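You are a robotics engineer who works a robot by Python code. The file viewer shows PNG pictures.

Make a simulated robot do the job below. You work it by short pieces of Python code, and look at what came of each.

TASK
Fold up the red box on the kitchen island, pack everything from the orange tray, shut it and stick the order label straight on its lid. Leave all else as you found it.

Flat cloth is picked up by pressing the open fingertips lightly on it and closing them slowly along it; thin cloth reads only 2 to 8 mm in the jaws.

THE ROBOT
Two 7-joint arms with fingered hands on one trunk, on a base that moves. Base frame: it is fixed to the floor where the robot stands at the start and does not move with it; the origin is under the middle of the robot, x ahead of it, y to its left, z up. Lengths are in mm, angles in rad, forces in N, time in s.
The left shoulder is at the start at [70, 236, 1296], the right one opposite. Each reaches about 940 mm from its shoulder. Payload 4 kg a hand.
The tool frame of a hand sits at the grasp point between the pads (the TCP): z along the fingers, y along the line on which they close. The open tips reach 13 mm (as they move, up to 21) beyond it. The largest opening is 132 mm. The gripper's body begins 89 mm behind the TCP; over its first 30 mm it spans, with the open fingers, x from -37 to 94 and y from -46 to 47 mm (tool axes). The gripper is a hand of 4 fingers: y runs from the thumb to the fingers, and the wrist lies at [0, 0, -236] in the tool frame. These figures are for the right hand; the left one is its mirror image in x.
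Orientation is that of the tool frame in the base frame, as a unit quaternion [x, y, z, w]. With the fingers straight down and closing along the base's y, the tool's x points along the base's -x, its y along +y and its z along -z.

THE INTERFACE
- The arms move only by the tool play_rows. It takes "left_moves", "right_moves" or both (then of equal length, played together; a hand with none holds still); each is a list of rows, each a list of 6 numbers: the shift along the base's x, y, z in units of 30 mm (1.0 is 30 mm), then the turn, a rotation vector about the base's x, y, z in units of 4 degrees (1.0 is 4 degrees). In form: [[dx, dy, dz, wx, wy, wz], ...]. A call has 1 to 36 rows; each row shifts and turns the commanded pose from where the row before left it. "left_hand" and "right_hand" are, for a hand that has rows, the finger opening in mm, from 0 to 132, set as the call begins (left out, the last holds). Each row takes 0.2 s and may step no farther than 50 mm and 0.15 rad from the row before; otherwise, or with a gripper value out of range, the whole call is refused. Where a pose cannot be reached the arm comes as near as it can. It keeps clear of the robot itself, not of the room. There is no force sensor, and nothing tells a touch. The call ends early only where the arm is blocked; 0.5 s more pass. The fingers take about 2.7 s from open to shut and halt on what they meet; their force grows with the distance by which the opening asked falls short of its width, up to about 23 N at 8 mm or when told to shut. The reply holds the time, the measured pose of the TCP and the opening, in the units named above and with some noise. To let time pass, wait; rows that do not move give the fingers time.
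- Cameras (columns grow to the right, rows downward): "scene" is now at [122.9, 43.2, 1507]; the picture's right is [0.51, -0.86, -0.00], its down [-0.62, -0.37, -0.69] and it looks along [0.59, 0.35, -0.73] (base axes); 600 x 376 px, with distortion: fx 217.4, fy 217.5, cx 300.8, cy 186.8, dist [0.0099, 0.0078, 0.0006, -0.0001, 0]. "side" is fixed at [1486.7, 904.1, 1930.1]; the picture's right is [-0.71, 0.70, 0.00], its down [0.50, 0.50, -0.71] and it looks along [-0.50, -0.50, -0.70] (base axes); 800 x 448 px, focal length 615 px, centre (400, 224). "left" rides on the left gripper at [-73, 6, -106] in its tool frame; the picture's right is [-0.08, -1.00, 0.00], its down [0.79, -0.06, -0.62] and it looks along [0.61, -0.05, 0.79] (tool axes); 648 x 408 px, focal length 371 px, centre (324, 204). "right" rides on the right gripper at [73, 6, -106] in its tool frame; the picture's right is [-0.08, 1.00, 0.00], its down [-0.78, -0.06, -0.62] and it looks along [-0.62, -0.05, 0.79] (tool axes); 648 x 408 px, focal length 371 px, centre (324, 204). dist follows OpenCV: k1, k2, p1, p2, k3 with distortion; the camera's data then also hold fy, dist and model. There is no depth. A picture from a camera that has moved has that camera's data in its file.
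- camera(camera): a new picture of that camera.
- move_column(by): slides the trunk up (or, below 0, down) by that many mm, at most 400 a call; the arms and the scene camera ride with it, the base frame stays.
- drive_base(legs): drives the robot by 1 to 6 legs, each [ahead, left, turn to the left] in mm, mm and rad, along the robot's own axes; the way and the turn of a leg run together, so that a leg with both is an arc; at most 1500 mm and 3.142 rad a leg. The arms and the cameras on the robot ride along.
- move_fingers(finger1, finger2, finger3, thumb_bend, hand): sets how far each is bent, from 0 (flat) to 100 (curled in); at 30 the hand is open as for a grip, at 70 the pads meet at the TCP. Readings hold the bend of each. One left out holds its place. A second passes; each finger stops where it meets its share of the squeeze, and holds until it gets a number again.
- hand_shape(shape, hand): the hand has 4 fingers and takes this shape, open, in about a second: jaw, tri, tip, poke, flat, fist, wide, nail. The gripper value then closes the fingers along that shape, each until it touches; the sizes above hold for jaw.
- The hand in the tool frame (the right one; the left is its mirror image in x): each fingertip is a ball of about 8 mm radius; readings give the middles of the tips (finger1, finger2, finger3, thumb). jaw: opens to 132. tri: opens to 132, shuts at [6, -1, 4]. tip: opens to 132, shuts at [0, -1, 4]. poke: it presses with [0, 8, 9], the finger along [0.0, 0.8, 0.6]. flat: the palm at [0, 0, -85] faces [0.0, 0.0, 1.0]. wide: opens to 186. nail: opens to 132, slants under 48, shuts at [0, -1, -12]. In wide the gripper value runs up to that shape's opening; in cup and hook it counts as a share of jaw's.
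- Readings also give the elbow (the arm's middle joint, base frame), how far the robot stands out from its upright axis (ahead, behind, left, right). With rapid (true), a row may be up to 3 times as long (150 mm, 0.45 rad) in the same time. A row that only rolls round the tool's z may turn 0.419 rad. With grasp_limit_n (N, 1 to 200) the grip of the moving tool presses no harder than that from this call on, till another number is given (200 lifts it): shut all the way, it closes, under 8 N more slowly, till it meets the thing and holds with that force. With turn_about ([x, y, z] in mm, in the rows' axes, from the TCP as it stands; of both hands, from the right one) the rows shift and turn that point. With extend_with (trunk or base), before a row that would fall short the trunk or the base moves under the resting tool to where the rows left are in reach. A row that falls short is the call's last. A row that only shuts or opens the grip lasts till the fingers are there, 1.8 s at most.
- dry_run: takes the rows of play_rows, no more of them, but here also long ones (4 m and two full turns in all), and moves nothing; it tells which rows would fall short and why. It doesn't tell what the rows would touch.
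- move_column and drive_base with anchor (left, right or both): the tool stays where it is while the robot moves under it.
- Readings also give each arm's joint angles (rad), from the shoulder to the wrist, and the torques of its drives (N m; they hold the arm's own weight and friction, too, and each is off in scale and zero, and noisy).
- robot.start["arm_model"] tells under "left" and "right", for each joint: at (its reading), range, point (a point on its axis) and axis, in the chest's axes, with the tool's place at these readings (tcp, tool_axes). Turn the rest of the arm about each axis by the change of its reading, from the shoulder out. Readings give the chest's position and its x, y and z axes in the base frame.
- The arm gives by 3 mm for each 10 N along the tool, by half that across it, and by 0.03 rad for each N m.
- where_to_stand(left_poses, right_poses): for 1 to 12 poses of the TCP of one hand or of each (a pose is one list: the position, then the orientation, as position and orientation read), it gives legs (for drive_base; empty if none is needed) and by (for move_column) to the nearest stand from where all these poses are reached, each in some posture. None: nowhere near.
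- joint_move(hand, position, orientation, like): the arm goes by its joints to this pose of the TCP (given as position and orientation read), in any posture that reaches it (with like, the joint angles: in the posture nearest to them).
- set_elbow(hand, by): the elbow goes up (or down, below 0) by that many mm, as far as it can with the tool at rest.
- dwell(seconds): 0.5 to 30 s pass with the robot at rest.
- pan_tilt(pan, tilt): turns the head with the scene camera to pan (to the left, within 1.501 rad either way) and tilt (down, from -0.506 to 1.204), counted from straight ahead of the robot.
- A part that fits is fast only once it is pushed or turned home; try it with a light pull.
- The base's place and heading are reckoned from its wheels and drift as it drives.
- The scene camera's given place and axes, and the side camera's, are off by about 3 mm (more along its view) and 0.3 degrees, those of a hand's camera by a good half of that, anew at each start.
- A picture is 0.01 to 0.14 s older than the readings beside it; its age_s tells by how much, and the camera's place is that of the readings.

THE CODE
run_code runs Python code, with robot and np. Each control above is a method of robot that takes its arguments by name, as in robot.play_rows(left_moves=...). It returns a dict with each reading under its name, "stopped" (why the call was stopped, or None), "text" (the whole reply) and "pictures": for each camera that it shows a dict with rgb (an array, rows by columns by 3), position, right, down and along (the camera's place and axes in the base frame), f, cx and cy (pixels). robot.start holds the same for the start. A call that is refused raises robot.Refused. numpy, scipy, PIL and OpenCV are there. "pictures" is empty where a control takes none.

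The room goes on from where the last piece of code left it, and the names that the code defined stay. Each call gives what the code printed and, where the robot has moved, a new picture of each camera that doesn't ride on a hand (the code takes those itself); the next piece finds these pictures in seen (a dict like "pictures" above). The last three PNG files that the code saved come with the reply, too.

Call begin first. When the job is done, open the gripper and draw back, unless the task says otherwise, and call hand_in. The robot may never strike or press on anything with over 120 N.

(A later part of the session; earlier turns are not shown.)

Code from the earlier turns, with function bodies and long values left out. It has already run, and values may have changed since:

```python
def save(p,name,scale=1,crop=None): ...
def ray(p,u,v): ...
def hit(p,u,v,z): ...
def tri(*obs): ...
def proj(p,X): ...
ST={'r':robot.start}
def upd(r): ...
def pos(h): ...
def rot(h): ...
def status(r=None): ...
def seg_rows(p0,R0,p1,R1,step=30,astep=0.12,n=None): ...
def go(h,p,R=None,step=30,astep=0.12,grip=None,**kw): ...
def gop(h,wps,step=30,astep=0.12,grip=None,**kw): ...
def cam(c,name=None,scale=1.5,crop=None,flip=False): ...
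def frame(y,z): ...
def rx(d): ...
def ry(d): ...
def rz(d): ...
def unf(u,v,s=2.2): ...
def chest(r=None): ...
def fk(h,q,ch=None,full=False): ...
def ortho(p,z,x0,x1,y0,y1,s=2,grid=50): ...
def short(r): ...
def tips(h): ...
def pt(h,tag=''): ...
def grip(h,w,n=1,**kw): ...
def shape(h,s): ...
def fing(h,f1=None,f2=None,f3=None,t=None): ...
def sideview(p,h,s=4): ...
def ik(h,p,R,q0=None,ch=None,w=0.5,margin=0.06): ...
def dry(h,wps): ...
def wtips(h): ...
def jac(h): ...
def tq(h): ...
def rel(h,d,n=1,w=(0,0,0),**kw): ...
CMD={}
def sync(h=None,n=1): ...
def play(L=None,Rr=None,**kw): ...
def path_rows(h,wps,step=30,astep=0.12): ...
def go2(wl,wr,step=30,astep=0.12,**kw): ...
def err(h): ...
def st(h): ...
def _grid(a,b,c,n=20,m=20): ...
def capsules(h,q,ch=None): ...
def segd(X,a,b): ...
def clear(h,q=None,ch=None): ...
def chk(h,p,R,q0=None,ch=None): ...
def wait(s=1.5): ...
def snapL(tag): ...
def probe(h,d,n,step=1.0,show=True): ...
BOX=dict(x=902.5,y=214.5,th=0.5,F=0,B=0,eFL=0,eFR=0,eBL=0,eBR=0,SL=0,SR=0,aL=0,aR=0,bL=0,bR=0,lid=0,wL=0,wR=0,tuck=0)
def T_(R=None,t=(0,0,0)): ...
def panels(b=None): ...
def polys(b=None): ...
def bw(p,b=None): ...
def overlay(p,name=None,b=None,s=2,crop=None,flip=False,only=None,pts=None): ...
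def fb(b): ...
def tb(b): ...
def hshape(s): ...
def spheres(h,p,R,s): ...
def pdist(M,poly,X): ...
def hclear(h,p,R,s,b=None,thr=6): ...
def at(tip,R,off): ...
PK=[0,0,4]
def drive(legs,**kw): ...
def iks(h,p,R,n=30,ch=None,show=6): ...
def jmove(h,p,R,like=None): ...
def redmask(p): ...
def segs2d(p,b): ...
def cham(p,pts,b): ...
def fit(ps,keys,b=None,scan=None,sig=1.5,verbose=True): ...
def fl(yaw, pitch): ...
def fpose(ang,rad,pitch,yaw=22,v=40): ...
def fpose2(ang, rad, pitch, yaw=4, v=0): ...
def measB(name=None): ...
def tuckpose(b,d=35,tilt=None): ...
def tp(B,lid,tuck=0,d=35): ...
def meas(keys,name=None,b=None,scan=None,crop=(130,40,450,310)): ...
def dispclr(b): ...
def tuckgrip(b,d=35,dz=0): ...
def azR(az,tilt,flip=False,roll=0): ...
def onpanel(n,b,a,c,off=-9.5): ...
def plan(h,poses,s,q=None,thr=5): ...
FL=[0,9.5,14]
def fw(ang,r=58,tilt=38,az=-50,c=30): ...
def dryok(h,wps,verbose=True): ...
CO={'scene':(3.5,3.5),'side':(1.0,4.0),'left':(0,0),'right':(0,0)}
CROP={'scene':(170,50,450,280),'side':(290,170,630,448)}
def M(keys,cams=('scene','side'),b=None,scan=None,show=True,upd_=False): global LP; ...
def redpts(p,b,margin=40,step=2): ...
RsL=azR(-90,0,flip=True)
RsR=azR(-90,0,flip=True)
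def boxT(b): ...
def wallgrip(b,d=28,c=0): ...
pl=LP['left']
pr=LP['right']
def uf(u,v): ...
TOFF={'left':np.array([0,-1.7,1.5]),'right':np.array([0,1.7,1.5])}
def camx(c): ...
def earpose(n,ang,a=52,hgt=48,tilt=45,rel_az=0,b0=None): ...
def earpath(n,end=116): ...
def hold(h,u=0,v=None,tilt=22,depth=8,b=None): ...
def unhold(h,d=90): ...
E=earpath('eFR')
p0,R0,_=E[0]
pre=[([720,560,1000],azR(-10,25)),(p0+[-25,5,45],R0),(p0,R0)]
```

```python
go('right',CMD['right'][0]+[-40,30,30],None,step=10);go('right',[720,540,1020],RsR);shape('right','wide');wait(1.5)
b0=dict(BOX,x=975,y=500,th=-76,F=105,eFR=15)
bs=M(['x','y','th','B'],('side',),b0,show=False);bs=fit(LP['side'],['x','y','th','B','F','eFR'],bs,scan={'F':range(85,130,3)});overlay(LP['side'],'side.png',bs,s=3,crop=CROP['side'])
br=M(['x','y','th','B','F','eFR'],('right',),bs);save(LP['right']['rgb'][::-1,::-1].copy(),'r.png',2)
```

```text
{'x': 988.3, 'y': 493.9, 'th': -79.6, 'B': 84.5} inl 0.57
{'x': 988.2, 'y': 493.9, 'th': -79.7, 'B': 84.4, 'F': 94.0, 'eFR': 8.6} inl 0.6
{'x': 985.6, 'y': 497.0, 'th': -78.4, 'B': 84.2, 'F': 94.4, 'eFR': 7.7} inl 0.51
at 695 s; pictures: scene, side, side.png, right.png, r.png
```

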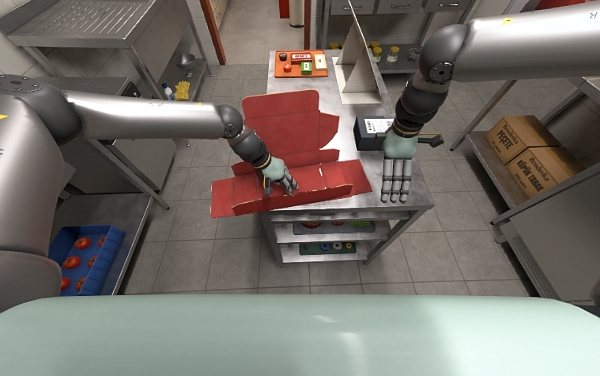

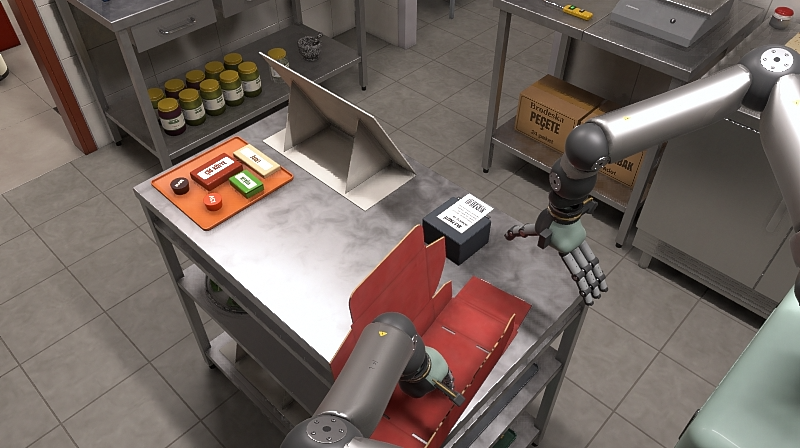

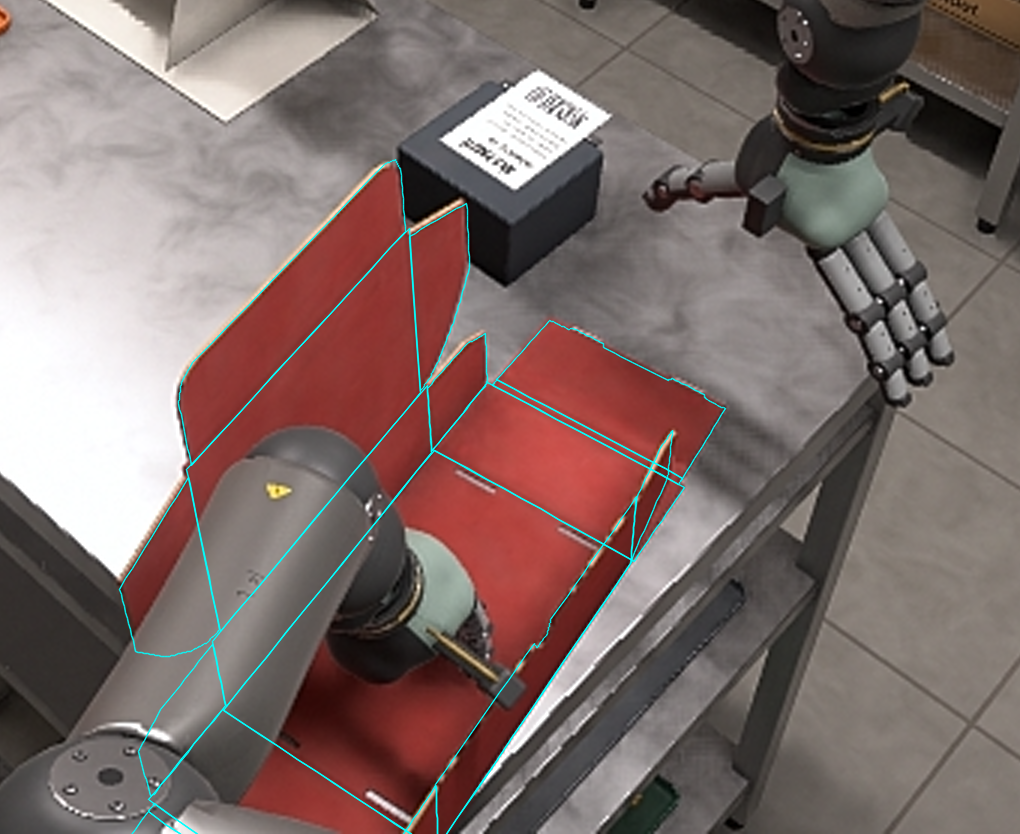

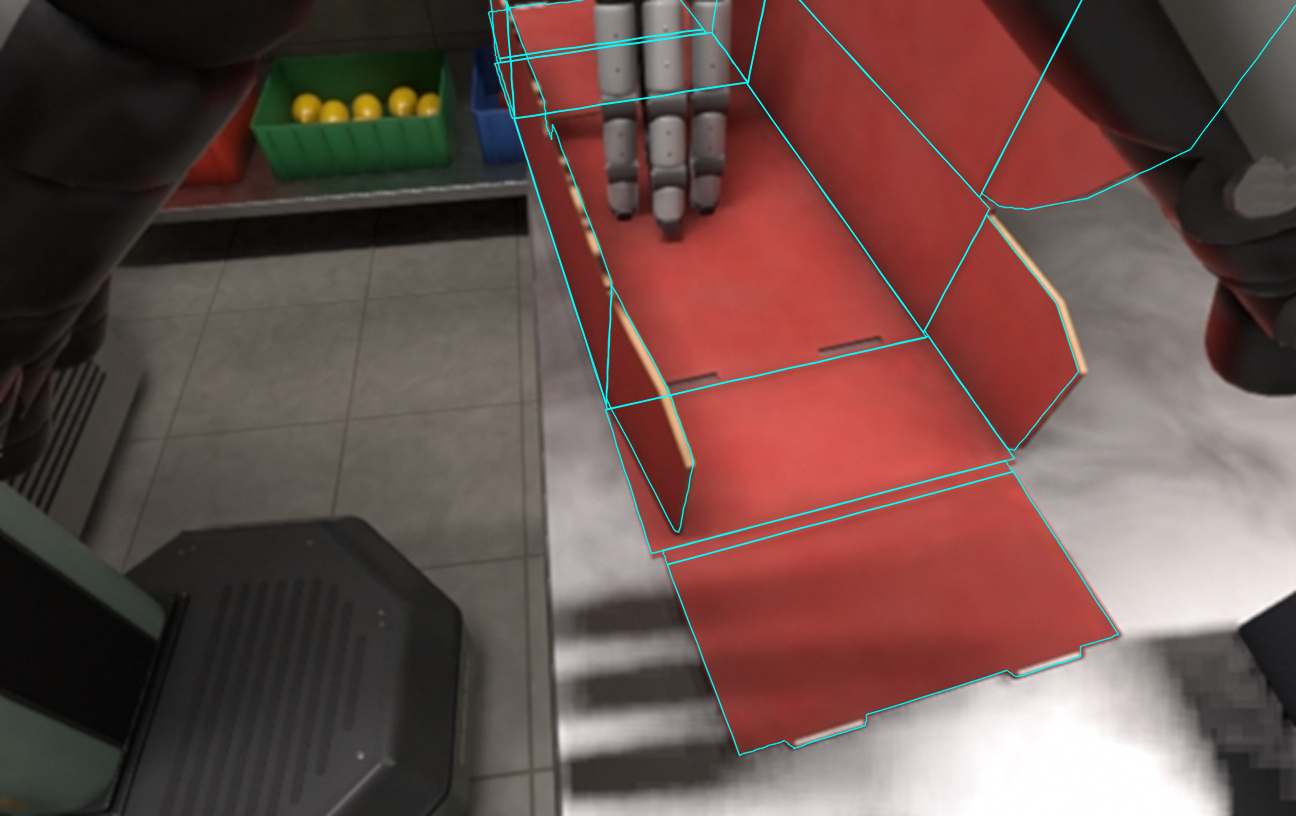

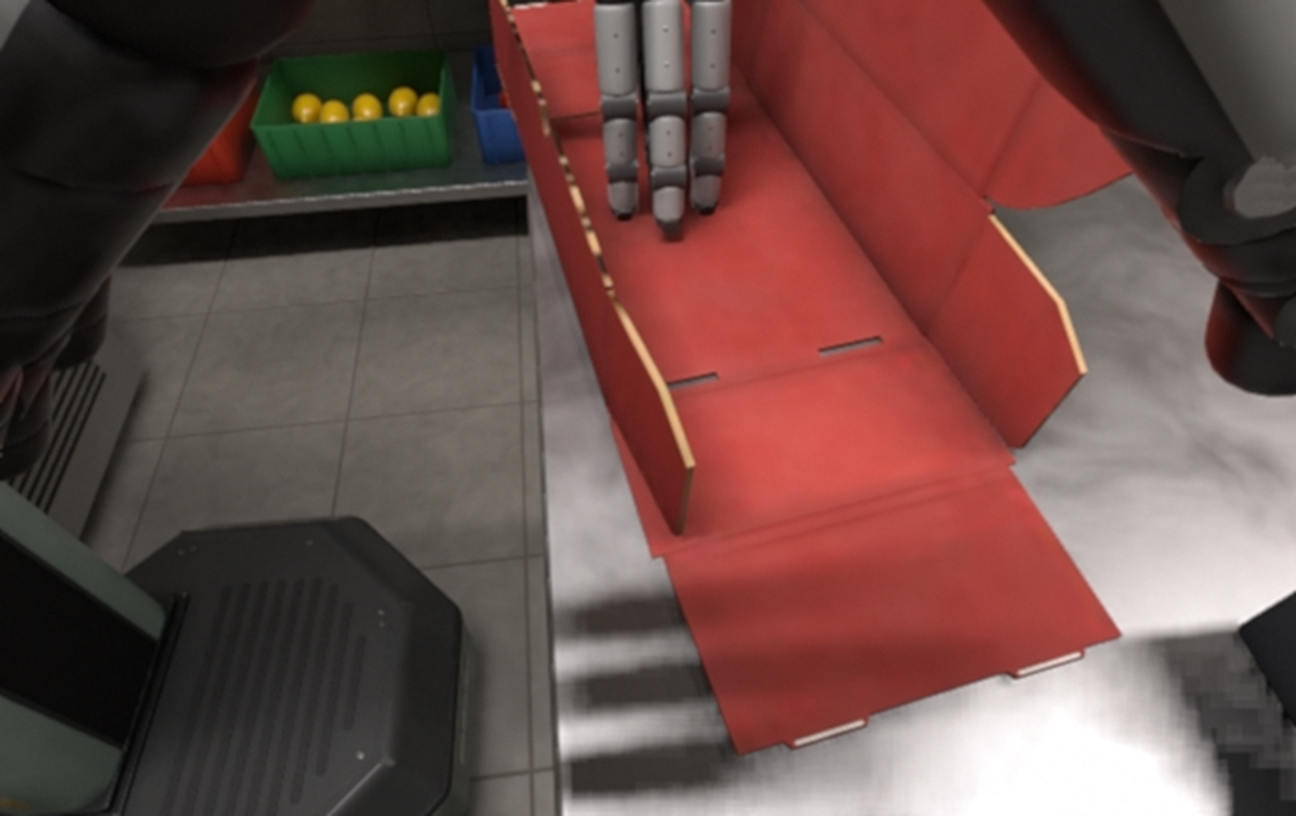

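```python
BOX.update(x=986,y=496.5,th=-78.7,F=94,B=84,eFR=8)
unhold('left');go('left',[1200,620,1040],azR(180,10))
def movebox(h,x,y,th,F=None,c=0):
    if ST['r'][h+'_shape']!='jaw': shape(h,'jaw');wait(1)
    grip(h,50,5);p0,R0=wallgrip(BOX,c=c)
    gop(h,[(p0+[0,0,100],R0),(p0,R0)],step=18);grip(h,0,8,grasp_limit_n=200);wait(0.5);pt(h)
    BOX.update(x=x,y=y,th=th)
    if F is not None: BOX['F']=F
    go(h,*wallgrip(BOX,c=c),step=7,astep=0.03);grip(h,50,6);rel(h,[0,0,90],4)
movebox('right',950,512,-90,90)
go('right',[720,535,1020],RsR);shape('right','wide');shape('left','jaw');wait(1)
b=M(['x','y','th','B','F','eFR'],('right',),upd_=True)
```

```text
jaw 0.1 [71.0, 71.0, 71.0, 69.0] [[22.8, 5.2, 6.1], [0.0, 4.7, 4.2], [-23.4, 5.4, 4.5], [0.0, -9.8, 3.3]]
{'x': 953.3, 'y': 508.0, 'th': -89.0, 'B': 83.7, 'F': 88.4, 'eFR': 7.8} inl 0.74
at 725 s; pictures: scene, side, right.png
```

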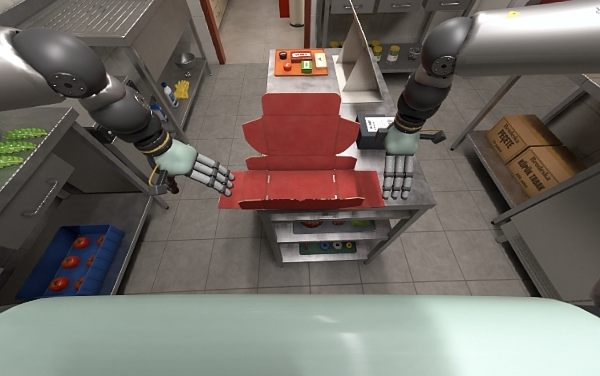

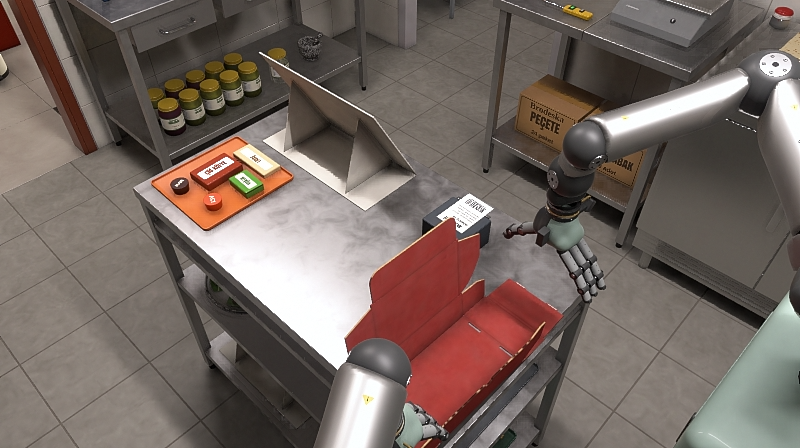

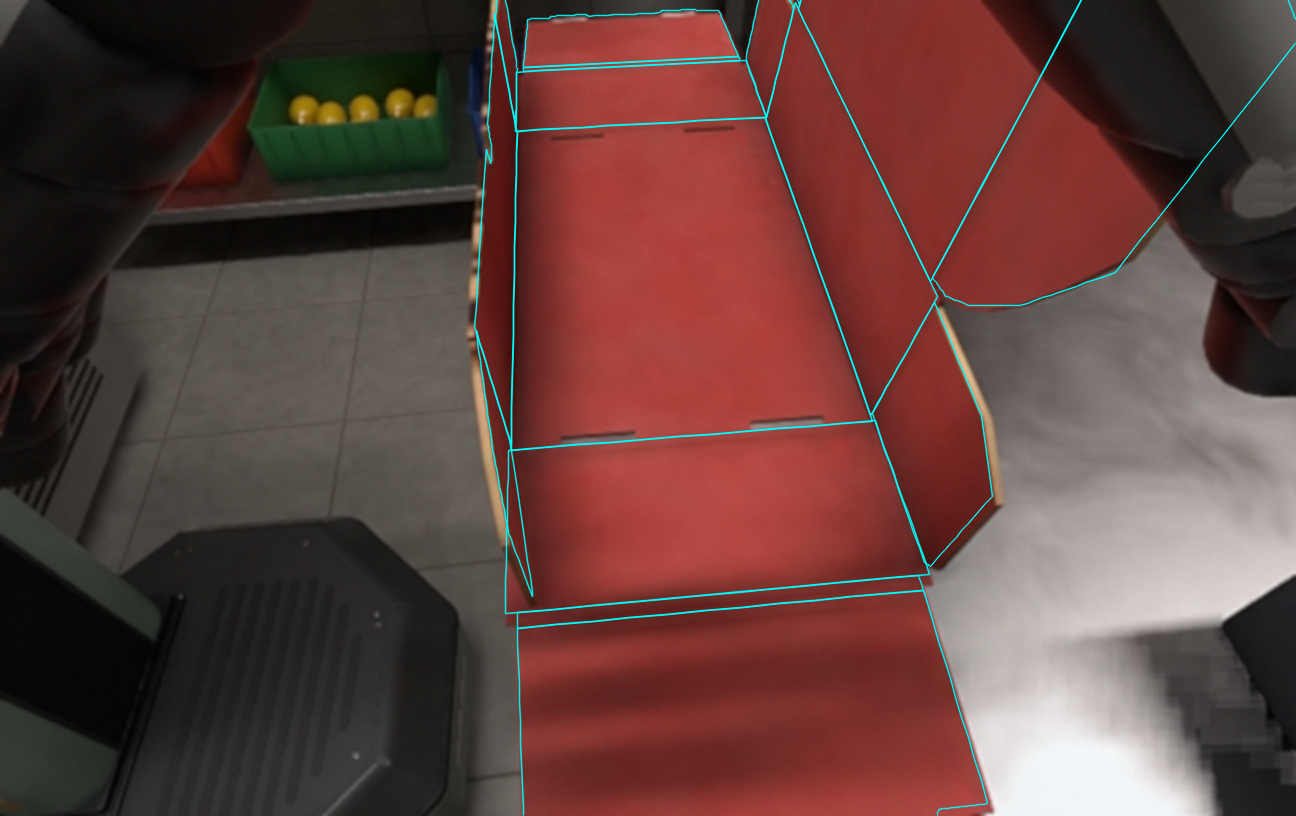

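```python
BOX['x']-=2
def holdw(h,u=3,v=None,depth=6,w=132):
    sg=1 if h=='left' else -1;v=sg*25 if v is None else v
    R=azR(BOX['th']-sg*90,0);p=at(np.r_[bw([u,v,0])[:2],871],R,[0,0,4.5])
    if ST['r'][h+'_shape']!='jaw': shape(h,'jaw');wait(1.5)
    gop(h,[(p+[0,0,130],R),(p+[0,0,10],R)],step=20,grip=w);t0=tq(h);go(h,p-[0,0,depth],R,step=4);st(h);print('dtq',tq(h)-t0)
holdw('left')
shape('right','poke')
def earpath(n,end=116,h=32):
    if n[1]=='F': return [earpose(n,a,a=58,hgt=h,rel_az=z,tilt=t) for a,z,t in[(-15,-58,55),(8,-58,55),(25,-52,55),(45,-38,55),(70,-18,55),(95,3,55),(end,15,55)]]
    return [earpose(n,a,a=r,hgt=h,rel_az=z,tilt=t) for a,r,z,t in[(-14,62,22,58),(0,62,22,58),(25,60,22,58),(45,58,20,56),(70,58,12,55),(95,58,0,55),(end,58,-12,55)]]
E=earpath('eFR');p0,R0,_=E[0]
for w in E: print(hclear('right',w[0],w[1],'poke',w[2],6))
pre=[([720,560,990],azR(-10,25)),(p0+[-25,-5,45],azR(-35,45)),(p0,R0)]
if dryok('right',pre+[w[:2] for w in E[1:]]):
    gop('right',pre,step=18);pt('right')
    gop('right',[w[:2] for w in E[1:4]],step=5);st('right');st('left')
    b=M(['x','y','th','eFR','F'],('side',),dict(BOX,eFR=40));cam('right','r.png',2,flip=True)
```

```text
left [978.  503.6 873.4] err [ 1.7 -1.8  3.9 -0.   0.2 -0. ] w 132.0 q [1.64, 0.15, -2.06, 1.48, -1.1, 0.12, 1.35] elb [1212.5, 618.6, 1313.8] tips [[903.5, 525.4, 869.2], [903.3, 502.1, 868.1], [902.7, 479.2, 868.7], [1054.7, 504.4, 870.2]]
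dtq [-6.6 -0.3 -3.2  0.4  0.6 -0.5  0.2]
eFR:th2:6 eFR:thtip:1
eFR:thtip:1
eFR:thtip:1
eFR:thtip:2
eFR:thtip:1
eFR:thtip:2
eFR:thtip:1
dry right ok (rows per wp 4 )
 poke 0.2 [81.0, 81.0, 81.0, 34.0] [[23.2, 10.7, -33.3], [-0.4, 11.5, -33.4], [-23.6, 10.9, -32.8], [-0.1, -0.7, 4.6]]
right [778.1 553.6 899.8] err [-1.4 -0.2  0.9 -0.1 -0.3  0. ] w 0.2 q [1.25, 1.28, -2.05, 2.11, 0.04, -0.08, 1.07] elb [388.7, 844.8, 1248.7] tips [[775.0, 584.9, 927.6], [761.1, 565.8, 928.3], [747.3, 547.2, 927.4], [780.7, 551.5, 896.6]]
left [977.6 503.4 874.4] err [ 1.3 -2.   4.9 -0.1  0.4  0.1] w 131.1 q [1.66, 0.14, -2.08, 1.48, -1.08, 0.12, 1.36] elb [1207.9, 618.5, 1313.4] tips [[903.0, 525.0, 870.5], [902.9, 501.7, 869.4], [904.3, 479.4, 869.5], [1053.3, 504.8, 870.4]]
{'x': 954.6, 'y': 510.5, 'th': -89.5, 'eFR': 24.1, 'F': 100.3} inl 0.49
at 742 s; pictures: scene, side, side.png, r.png
```

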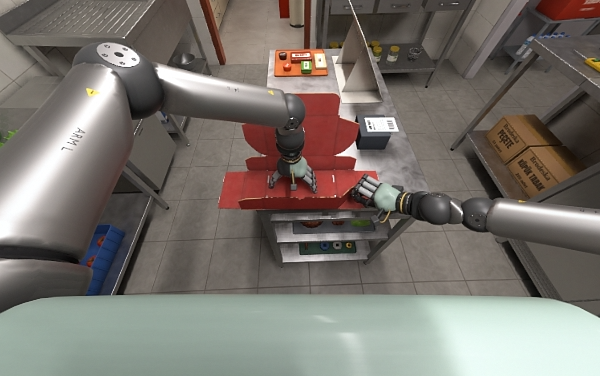

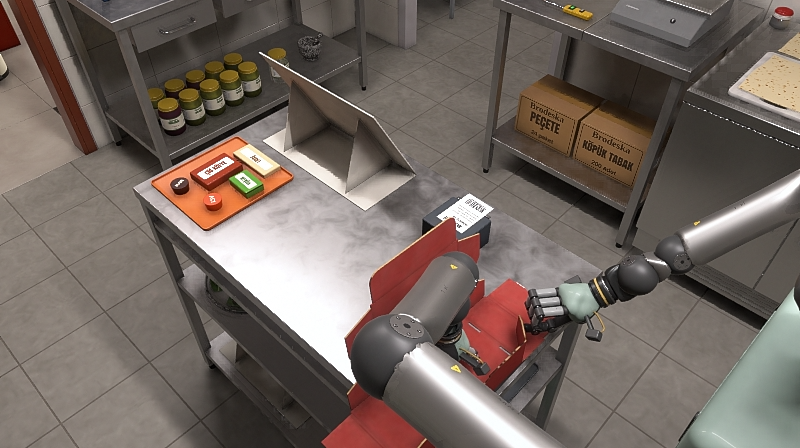

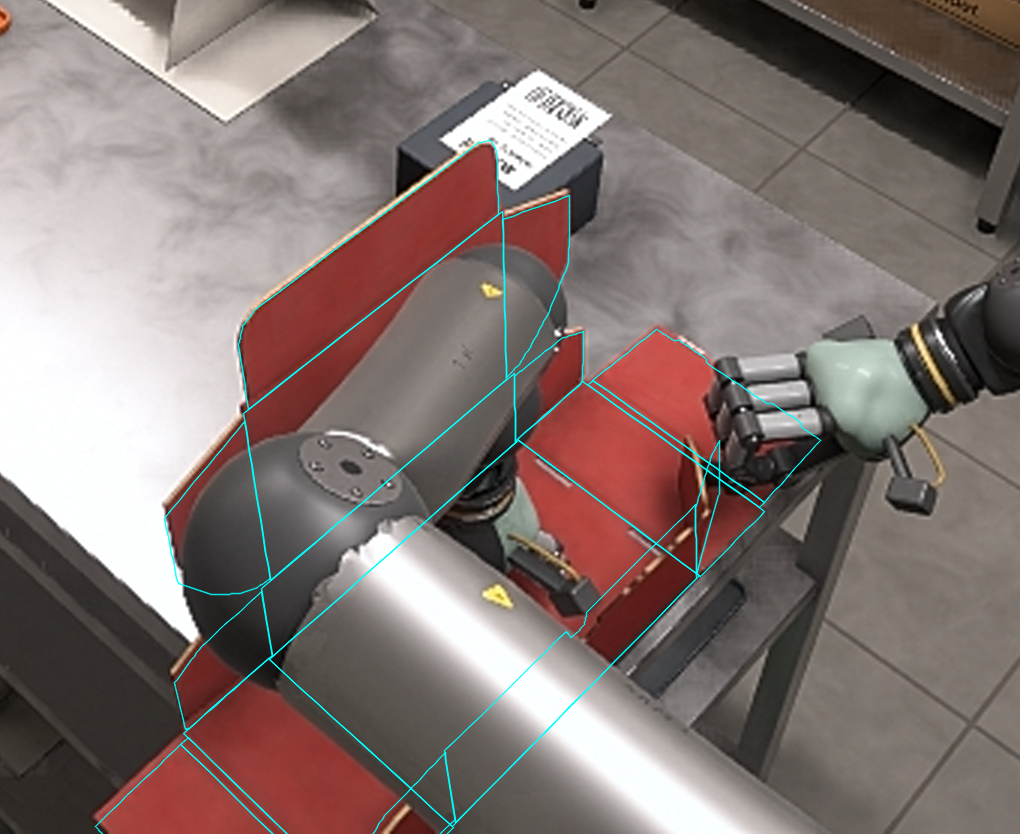

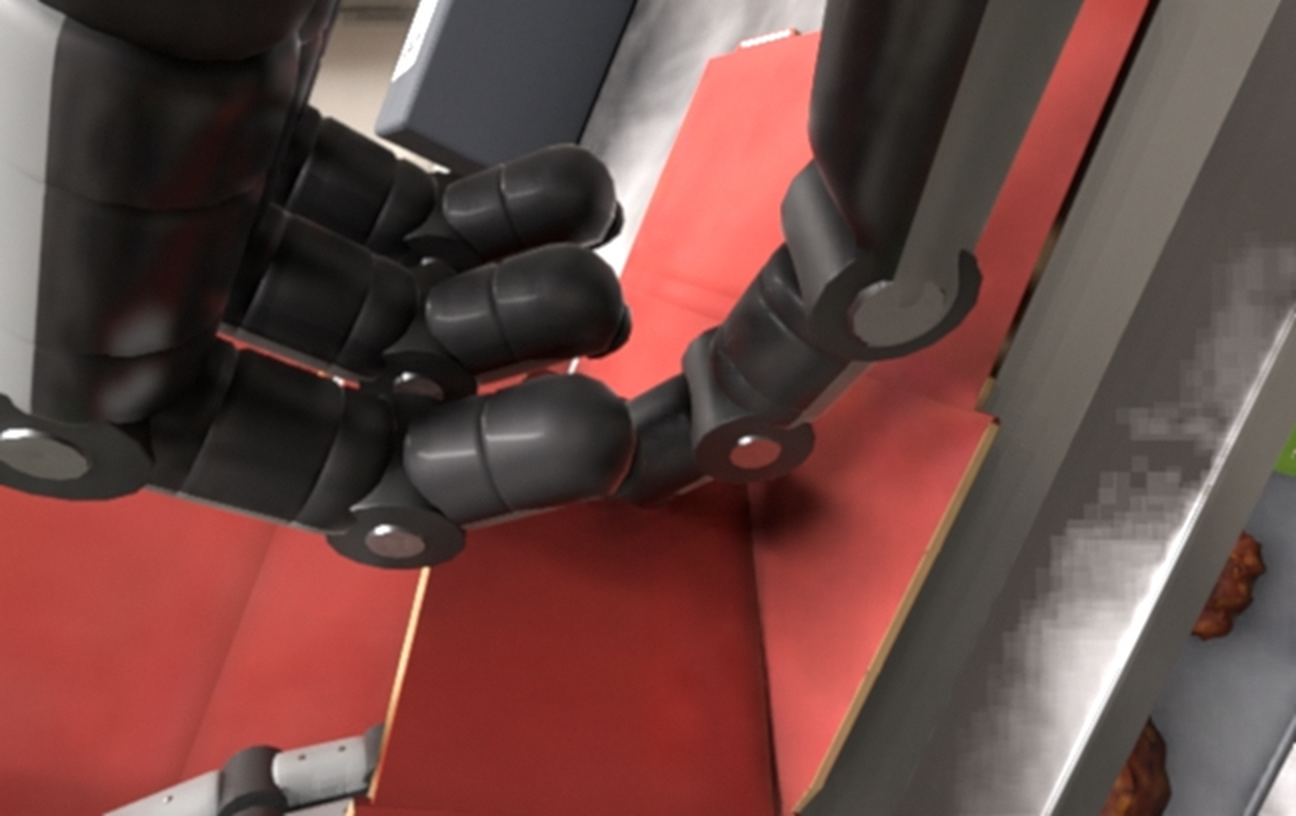

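```python
gop('right',[w[:2] for w in E[4:]],step=5);st('right');st('left')
b=M([],('side','scene'),dict(BOX,eFR=114,F=90));cam('right','r.png',2,flip=True)
```

```text
right [841.9 529.1 900.8] err [-1.8  0.1  1.2  0.1 -0.1  0.1] w 0.2 q [1.49, 0.77, -2.12, 1.5, -0.41, 0.8, 0.7] elb [493.8, 695.6, 1266.0] tips [[815.1, 545.5, 928.6], [822.0, 522.9, 929.3], [828.6, 500.7, 928.5], [845.2, 529.9, 897.6]]
left [977.3 503.3 874.4] err [ 1.  -2.1  4.9 -0.2  0.2  0.1] w 131.4 q [1.65, 0.14, -2.08, 1.48, -1.08, 0.12, 1.36] elb [1206.1, 620.2, 1316.6] tips [[902.7, 524.9, 870.1], [902.6, 501.6, 869.1], [904.0, 479.3, 869.2], [1053.0, 504.7, 870.7]]
at 745 s; pictures: scene, side, side.png, scene.png, r.png
```

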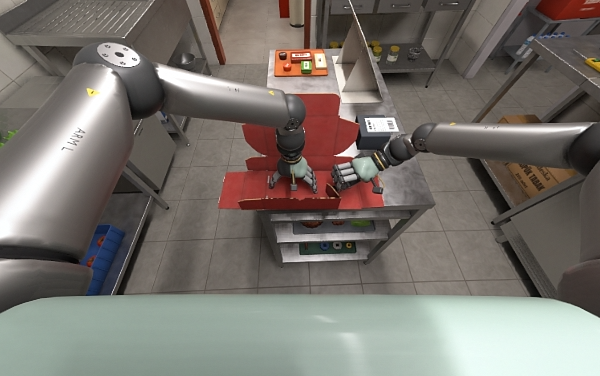

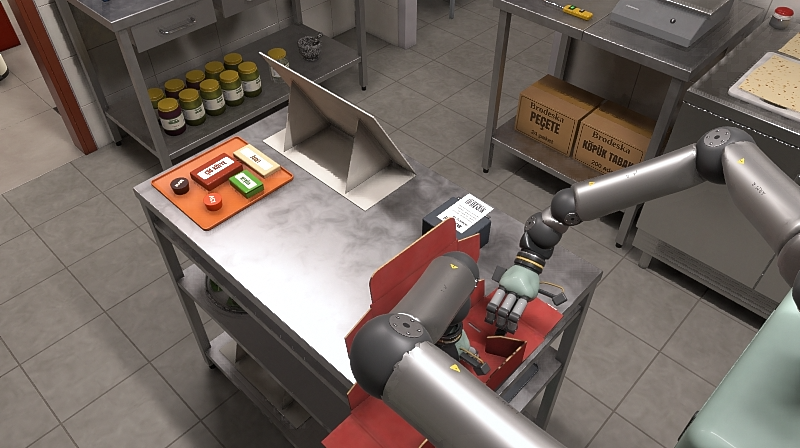

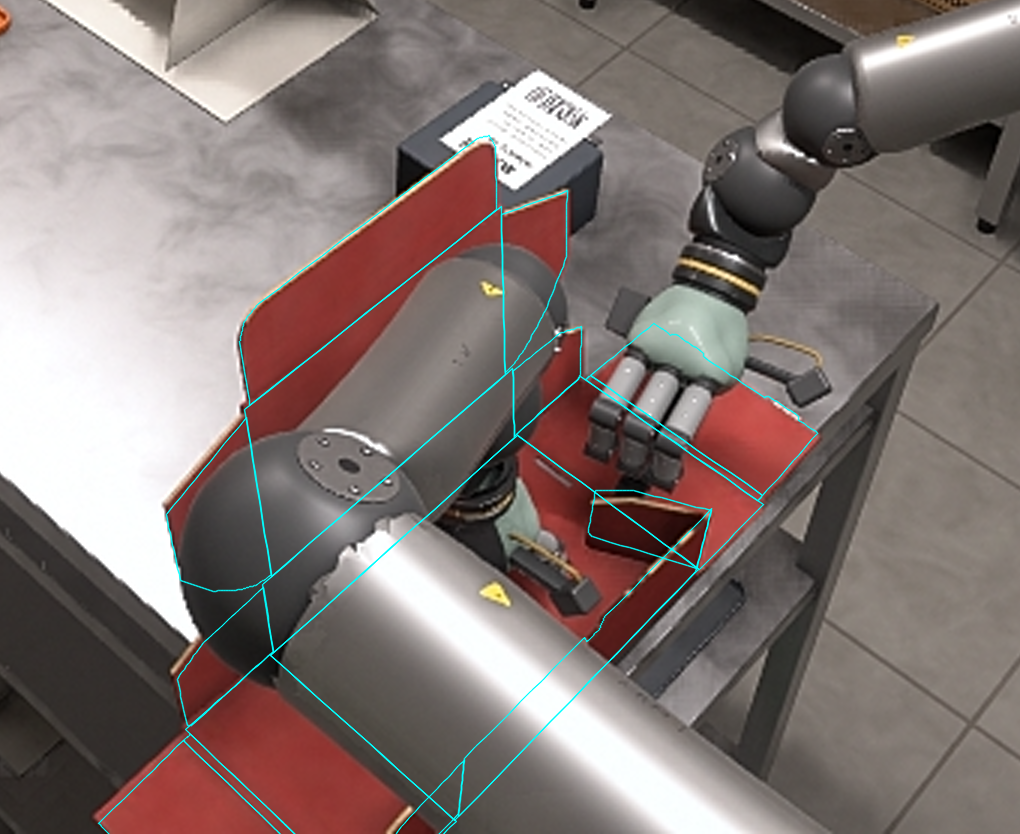

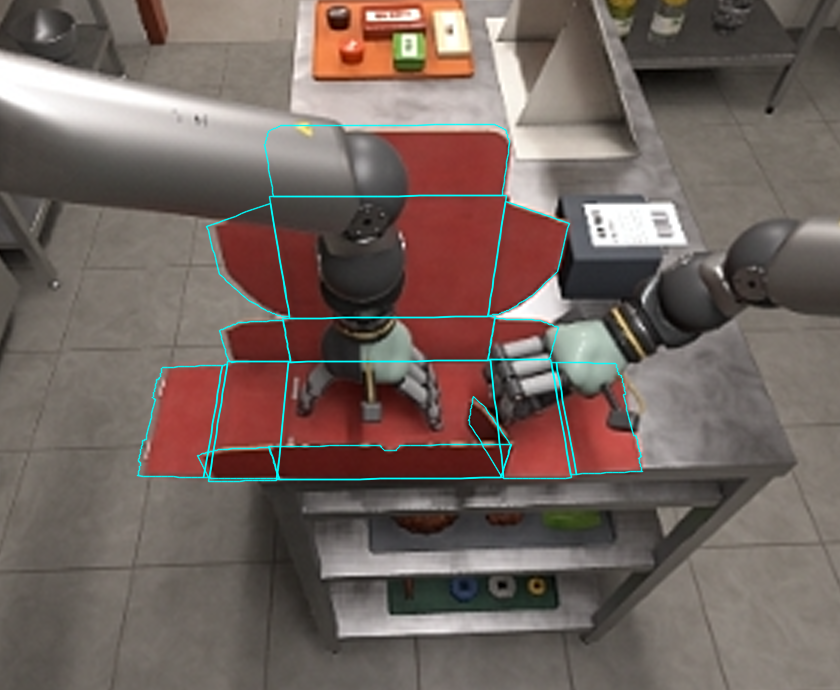

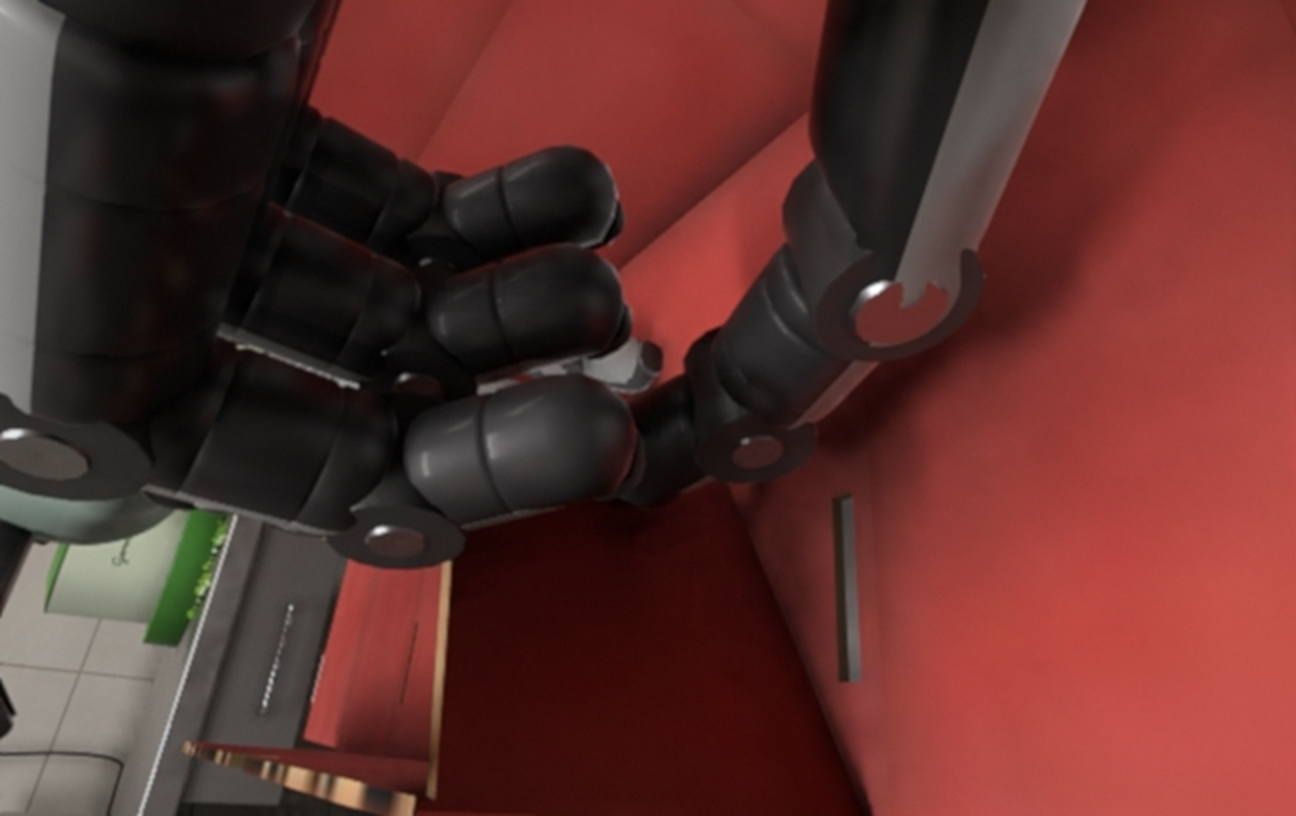

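```python
wait(22)
go('right',CMD['right'][0]+[-55,5,0],None,step=6);go('right',CMD['right'][0]+[-30,0,50],None);wait(1)
b=M([],('side','scene'),dict(BOX,eFR=90,F=90))
p=camx('right');overlay(p,'r.png',b,flip=True)
```

```text
at 772 s; pictures: scene, side, side.png, scene.png, r.png
```

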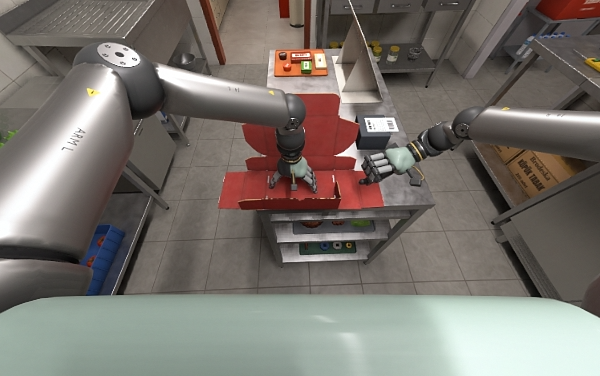

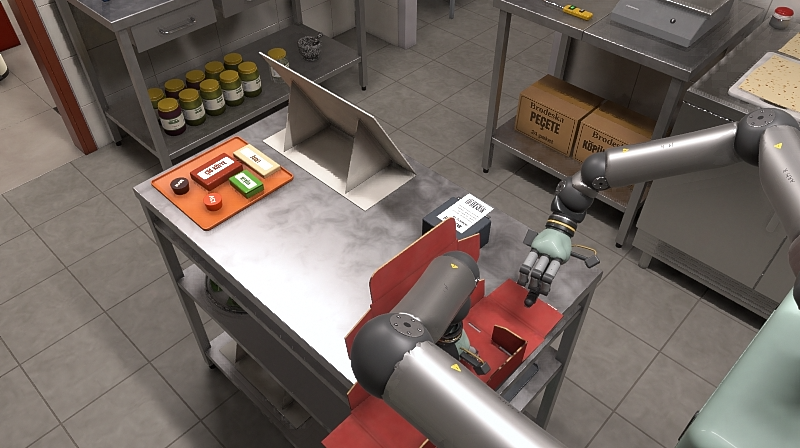

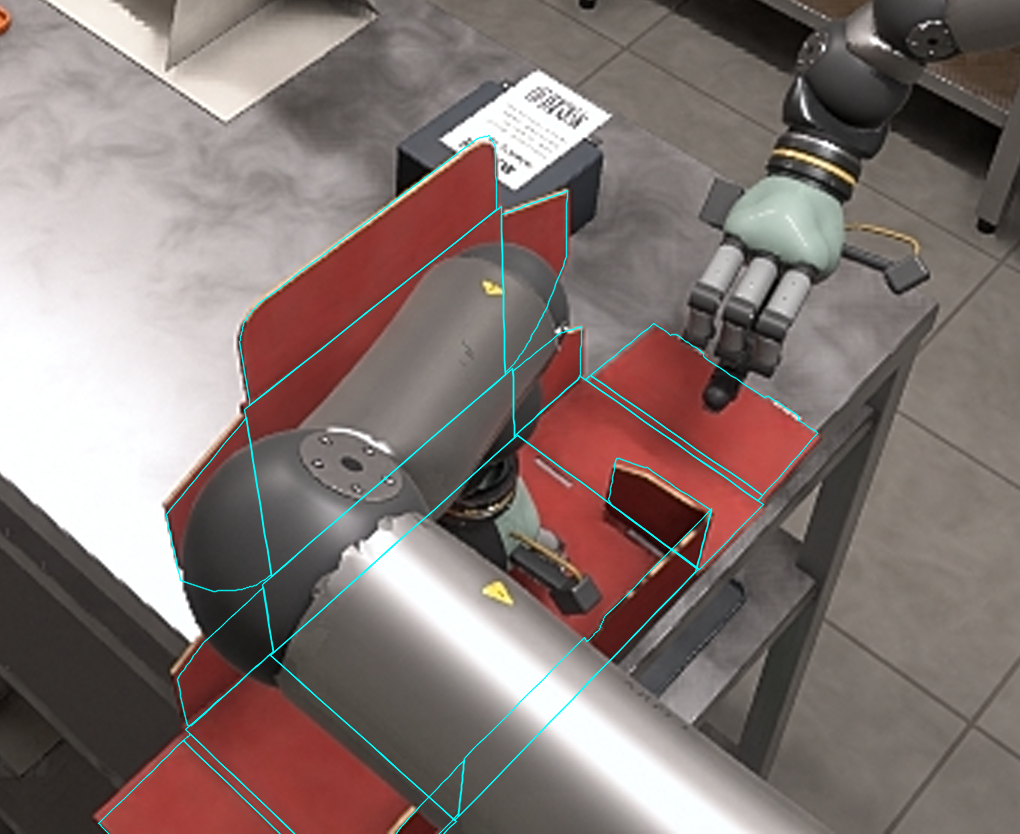

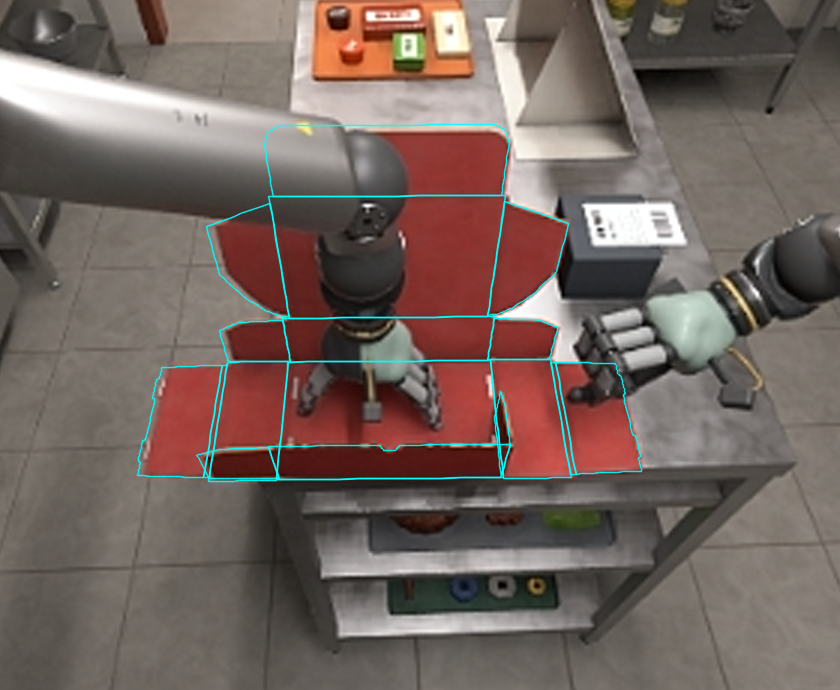

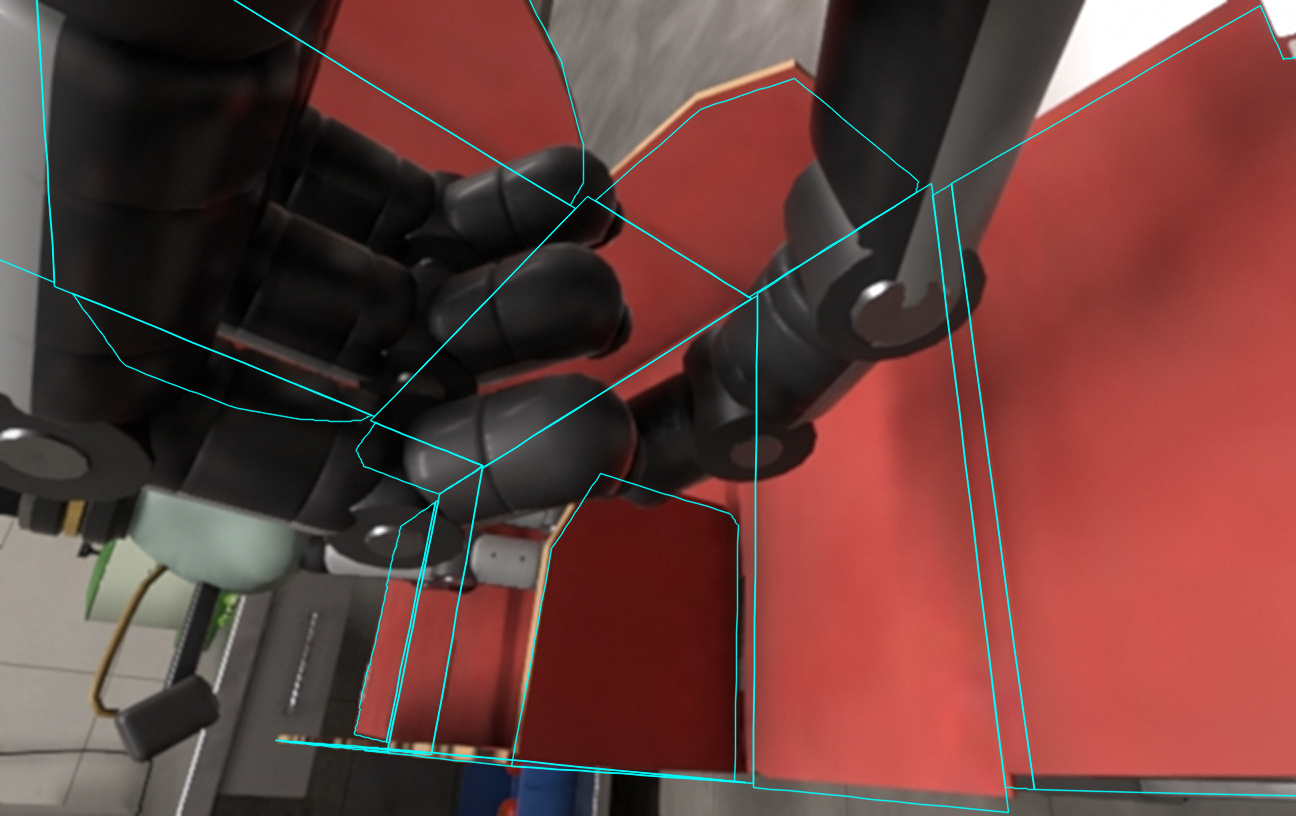

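```python
BOX.update(eFR=89,F=90)
E=earpath('eBR');p0,R0,_=E[0]
plan('right',E,'poke',thr=12)
pre=[([700,470,950],azR(15,52)),(p0+[-45,-3,35],R0),(p0+[-32,-3,3],R0),(p0,R0)]
for p_,R_ in pre: print(hclear('right',np.array(p_),R_,'poke',BOX,15))
dryok('right',pre+[w[:2] for w in E[1:]])
```

```text
right [772.5 395.5 894.9] e 2.4 0.8 q [1.22, 0.25, -2.27, 0.18, -0.0, 1.7, 0.9] elb [ 650.4  647.5 1164.5] clear sign/table (244, 46)
       eBR:f12:11 eBR:f1tip:11 eBR:f22:9 eBR:f2tip:9 eBR:th1:6 eBR:th2:2 eBR:thtip:1 disp:palm:-17
right [767.8 410.1 896.5] e 0.0 0.0 q [1.31, 0.37, -2.3, 0.46, 0.01, 1.57, 0.9] elb [ 609.6  645.9 1195.8] clear sign/table (254, 46)
       eBR:f12:11 eBR:f1tip:12 eBR:f22:12 eBR:th1:10 eBR:th2:4 eBR:thtip:2 disp:palm:-3
right [770.6 436.3 899.4] e 0.0 0.0 q [1.42, 0.49, -2.36, 0.78, 0.01, 1.41, 0.88] elb [ 569.   651.3 1232.8] clear sign/table (279, 49)
       eBR:th2:6 eBR:thtip:2 wR:f30:9
right [780.7 454.3 901.4] e 0.0 0.0 q [1.52, 0.56, -2.4, 1.02, -0.02, 1.24, 0.89] elb [ 546.1  657.6 1262. ] clear sign/table (303, 54)
       eBR:th2:8 eBR:thtip:2 wR:f30:8 wR:f31:10
right [799.  472.2 903.4] e 0.0 0.0 q [1.58, 0.68, -2.39, 1.28, -0.04, 0.99, 0.94] elb [ 512.8  676.  1281.8] clear sign/table (346, 57)
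       eBR:th2:8 eBR:thtip:2
right [823.1 481.1 904.2] e 0.0 0.0 q [1.59, 0.78, -2.34, 1.51, -0.03, 0.69, 1.05] elb [ 483.6  698.4 1284. ] clear sign/table (392, 58)
       eBR:th2:8 eBR:thtip:2
right [844.6 480.2 904. ] e 0.0 0.0 q [1.56, 0.84, -2.29, 1.67, 0.0, 0.41, 1.16] elb [ 468.7  712.3 1278.4] clear sign/table (422, 58)
       eFR:f12:9 eFR:f1tip:4 eBR:th2:8 eBR:thtip:2

disp:th0:12 disp:palm:5
disp:th0:12 disp:palm:-19
eBR:f11:11 eBR:f12:8 eBR:f1tip:10 disp:th0:15 disp:palm:-17
dry right right hand would fall short: row 7, 8, 9 (row 7: the arm is stretched; short by 6.0 mm and 0.0 rad; another posture of the arm reaches the last pose; with extend_with the robot looks for a place from which the rows are in reach) (rows per wp 3 )
at 772 s; pictures: scene, side
```

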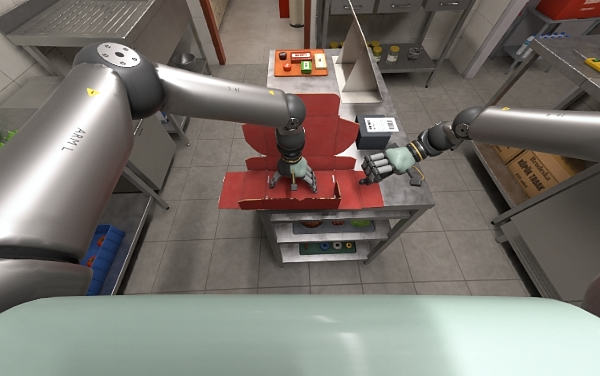

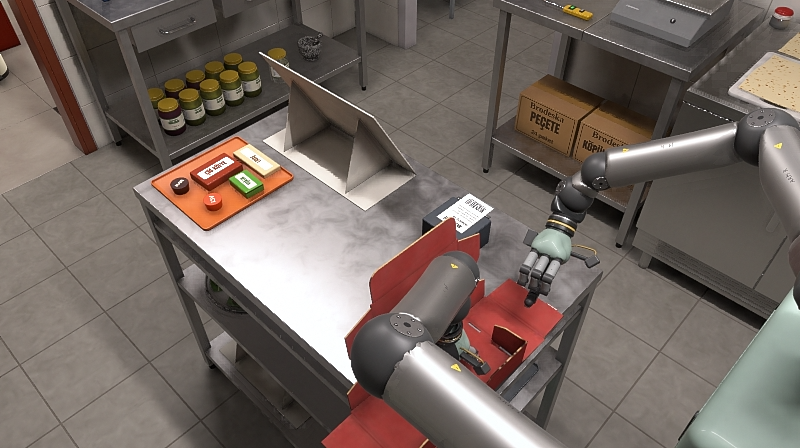

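```python
def pdist(M,poly,X):
    L=(X-M[:3,3])@M[:3,:3];A=poly[:,:2];B=np.roll(A,-1,0);d=B-A;P=L[:,None,:2]-A
    t=np.clip((P*d).sum(2)/(d*d).sum(1),0,1);e=np.linalg.norm(P-t[...,None]*d,axis=2).min(1)
    y=L[:,1:2];cr=((A[:,1]>y)!=(B[:,1]>y))&(L[:,0:1]<d[:,0]*(y-A[:,1])/(d[:,1]+1e-12)+A[:,0]);ins=cr.sum(1)%2==1
    return np.hypot(np.where(ins,0,e),L[:,2])
def earpose(n,ang,a=52,hgt=48,tilt=45,rel_az=0,b0=None,roll=0):
    b=dict(b0 or BOX,**{n:ang});c=hgt if n in('eFL','eBR') else -hgt
    tip=onpanel(n,b,a,c,-10.5);inward=b['th']+(90 if n[2]=='R' else -90);sg=1 if n[2]=='R' else -1
    R=azR(inward+sg*rel_az,tilt,roll=-sg*roll);return at(tip,R,PK),R,b
for az,t,ro in[(0,48,80),(5,48,60),(8,50,45),(0,42,70),(0,55,60)]:
    print(az,t,ro)
    for a in(-12,0,25):
        w=earpose('eBR',a,62,36,t,az,roll=ro);print('   ',w[1].as_matrix()[:,1],hclear('right',w[0],w[1],'poke',w[2],14))
    w=earpose('eBR',-12,62,36,t,az,roll=ro);chk('right',w[0],w[1])
```

```text
0 48 80
    [0.1 1.  0.1] eBR:f22:8 eBR:f2tip:6 eBR:f32:11 eBR:f3tip:11 eBR:th1:13 eBR:th2:5 eBR:thtip:2
    [0.1 1.  0.1] eBR:f22:8 eBR:f2tip:6 eBR:f32:12 eBR:f3tip:12 eBR:th2:6 eBR:thtip:2
    [0.1 1.  0.1] eBR:f22:10 eBR:f2tip:11 eBR:f32:14 eBR:f3tip:14 eBR:th2:8 eBR:thtip:2
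right [771.8 398.4 899.6] e 0.0 0.0 q [1.59, 0.63, -2.38, 1.14, -0.06, 0.9, -0.31] elb [ 525.9  667.3 1282.8] clear sign/table (310, 36)
5 48 60
    [0.2 0.9 0.4] eBR:f22:7 eBR:f2tip:5 eBR:f31:14 eBR:f32:12 eBR:f3tip:13 eBR:th1:13 eBR:th2:5 eBR:thtip:2
    [0.2 0.9 0.4] eBR:f22:7 eBR:f2tip:6 eBR:f32:13 eBR:th2:6 eBR:thtip:2
    [0.2 0.9 0.4] eBR:f21:14 eBR:f22:10 eBR:f2tip:11 eBR:th2:8 eBR:thtip:2
right [771.8 398.1 899.6] e 0.0 0.0 q [1.56, 0.59, -2.34, 1.05, -0.15, 1.0, -0.07] elb [ 538.9  660.2 1275. ] clear sign/table (298, 44)
8 50 45
    [0.3 0.8 0.5] eBR:f21:14 eBR:f22:7 eBR:f2tip:5 eBR:th1:12 eBR:th2:5 eBR:thtip:2 wR:f30:13 wR:f31:14 disp:palm:12
    [0.3 0.8 0.5] eBR:f21:14 eBR:f22:7 eBR:f2tip:7 eBR:th2:6 eBR:thtip:2
    [0.3 0.8 0.5] eBR:f21:14 eBR:f22:10 eBR:f2tip:12 eBR:th2:8 eBR:thtip:2
right [771.7 398.  899.5] e 0.0 0.0 q [1.51, 0.56, -2.3, 0.96, -0.19, 1.09, 0.11] elb [ 547.7  656.7 1262.2] clear sign/table (290, 50)
0 42 70
    [0.2 0.9 0.2] eBR:f22:8 eBR:f2tip:5 eBR:f31:13 eBR:f32:9 eBR:f3tip:10 eBR:th1:12 eBR:th2:5 eBR:thtip:2
    [0.2 0.9 0.2] eBR:f22:7 eBR:f2tip:5 eBR:f32:11 eBR:f3tip:11 eBR:th2:6 eBR:thtip:2
    [0.2 0.9 0.2] eBR:f21:14 eBR:f22:8 eBR:f2tip:9 eBR:f32:13 eBR:f3tip:13 eBR:th2:8 eBR:thtip:2
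right [772.  398.4 899.9] e 0.0 0.0 q [1.65, 0.61, -2.39, 1.2, -0.19, 0.82, -0.18] elb [ 532.1  663.  1300.6] clear sign/table (310, 53)
0 55 60
    [0.3 0.9 0.4] eBR:f22:8 eBR:f2tip:6 eBR:f32:13 eBR:f3tip:14 eBR:th1:12 eBR:th2:5 eBR:thtip:2
    [0.3 0.9 0.4] eBR:f22:7 eBR:f2tip:7 eBR:th2:6 eBR:thtip:2
    [0.3 0.9 0.4] eBR:f21:14 eBR:f22:10 eBR:f2tip:12 eBR:th2:8 eBR:thtip:2
right [771.4 398.4 899.2] e 0.0 0.0 q [1.46, 0.67, -2.22, 1.06, -0.09, 0.99, -0.03] elb [ 517.9  676.3 1251.2] clear sign/table (310, 28)
at 772 s; pictures: none, as the robot has not moved
```

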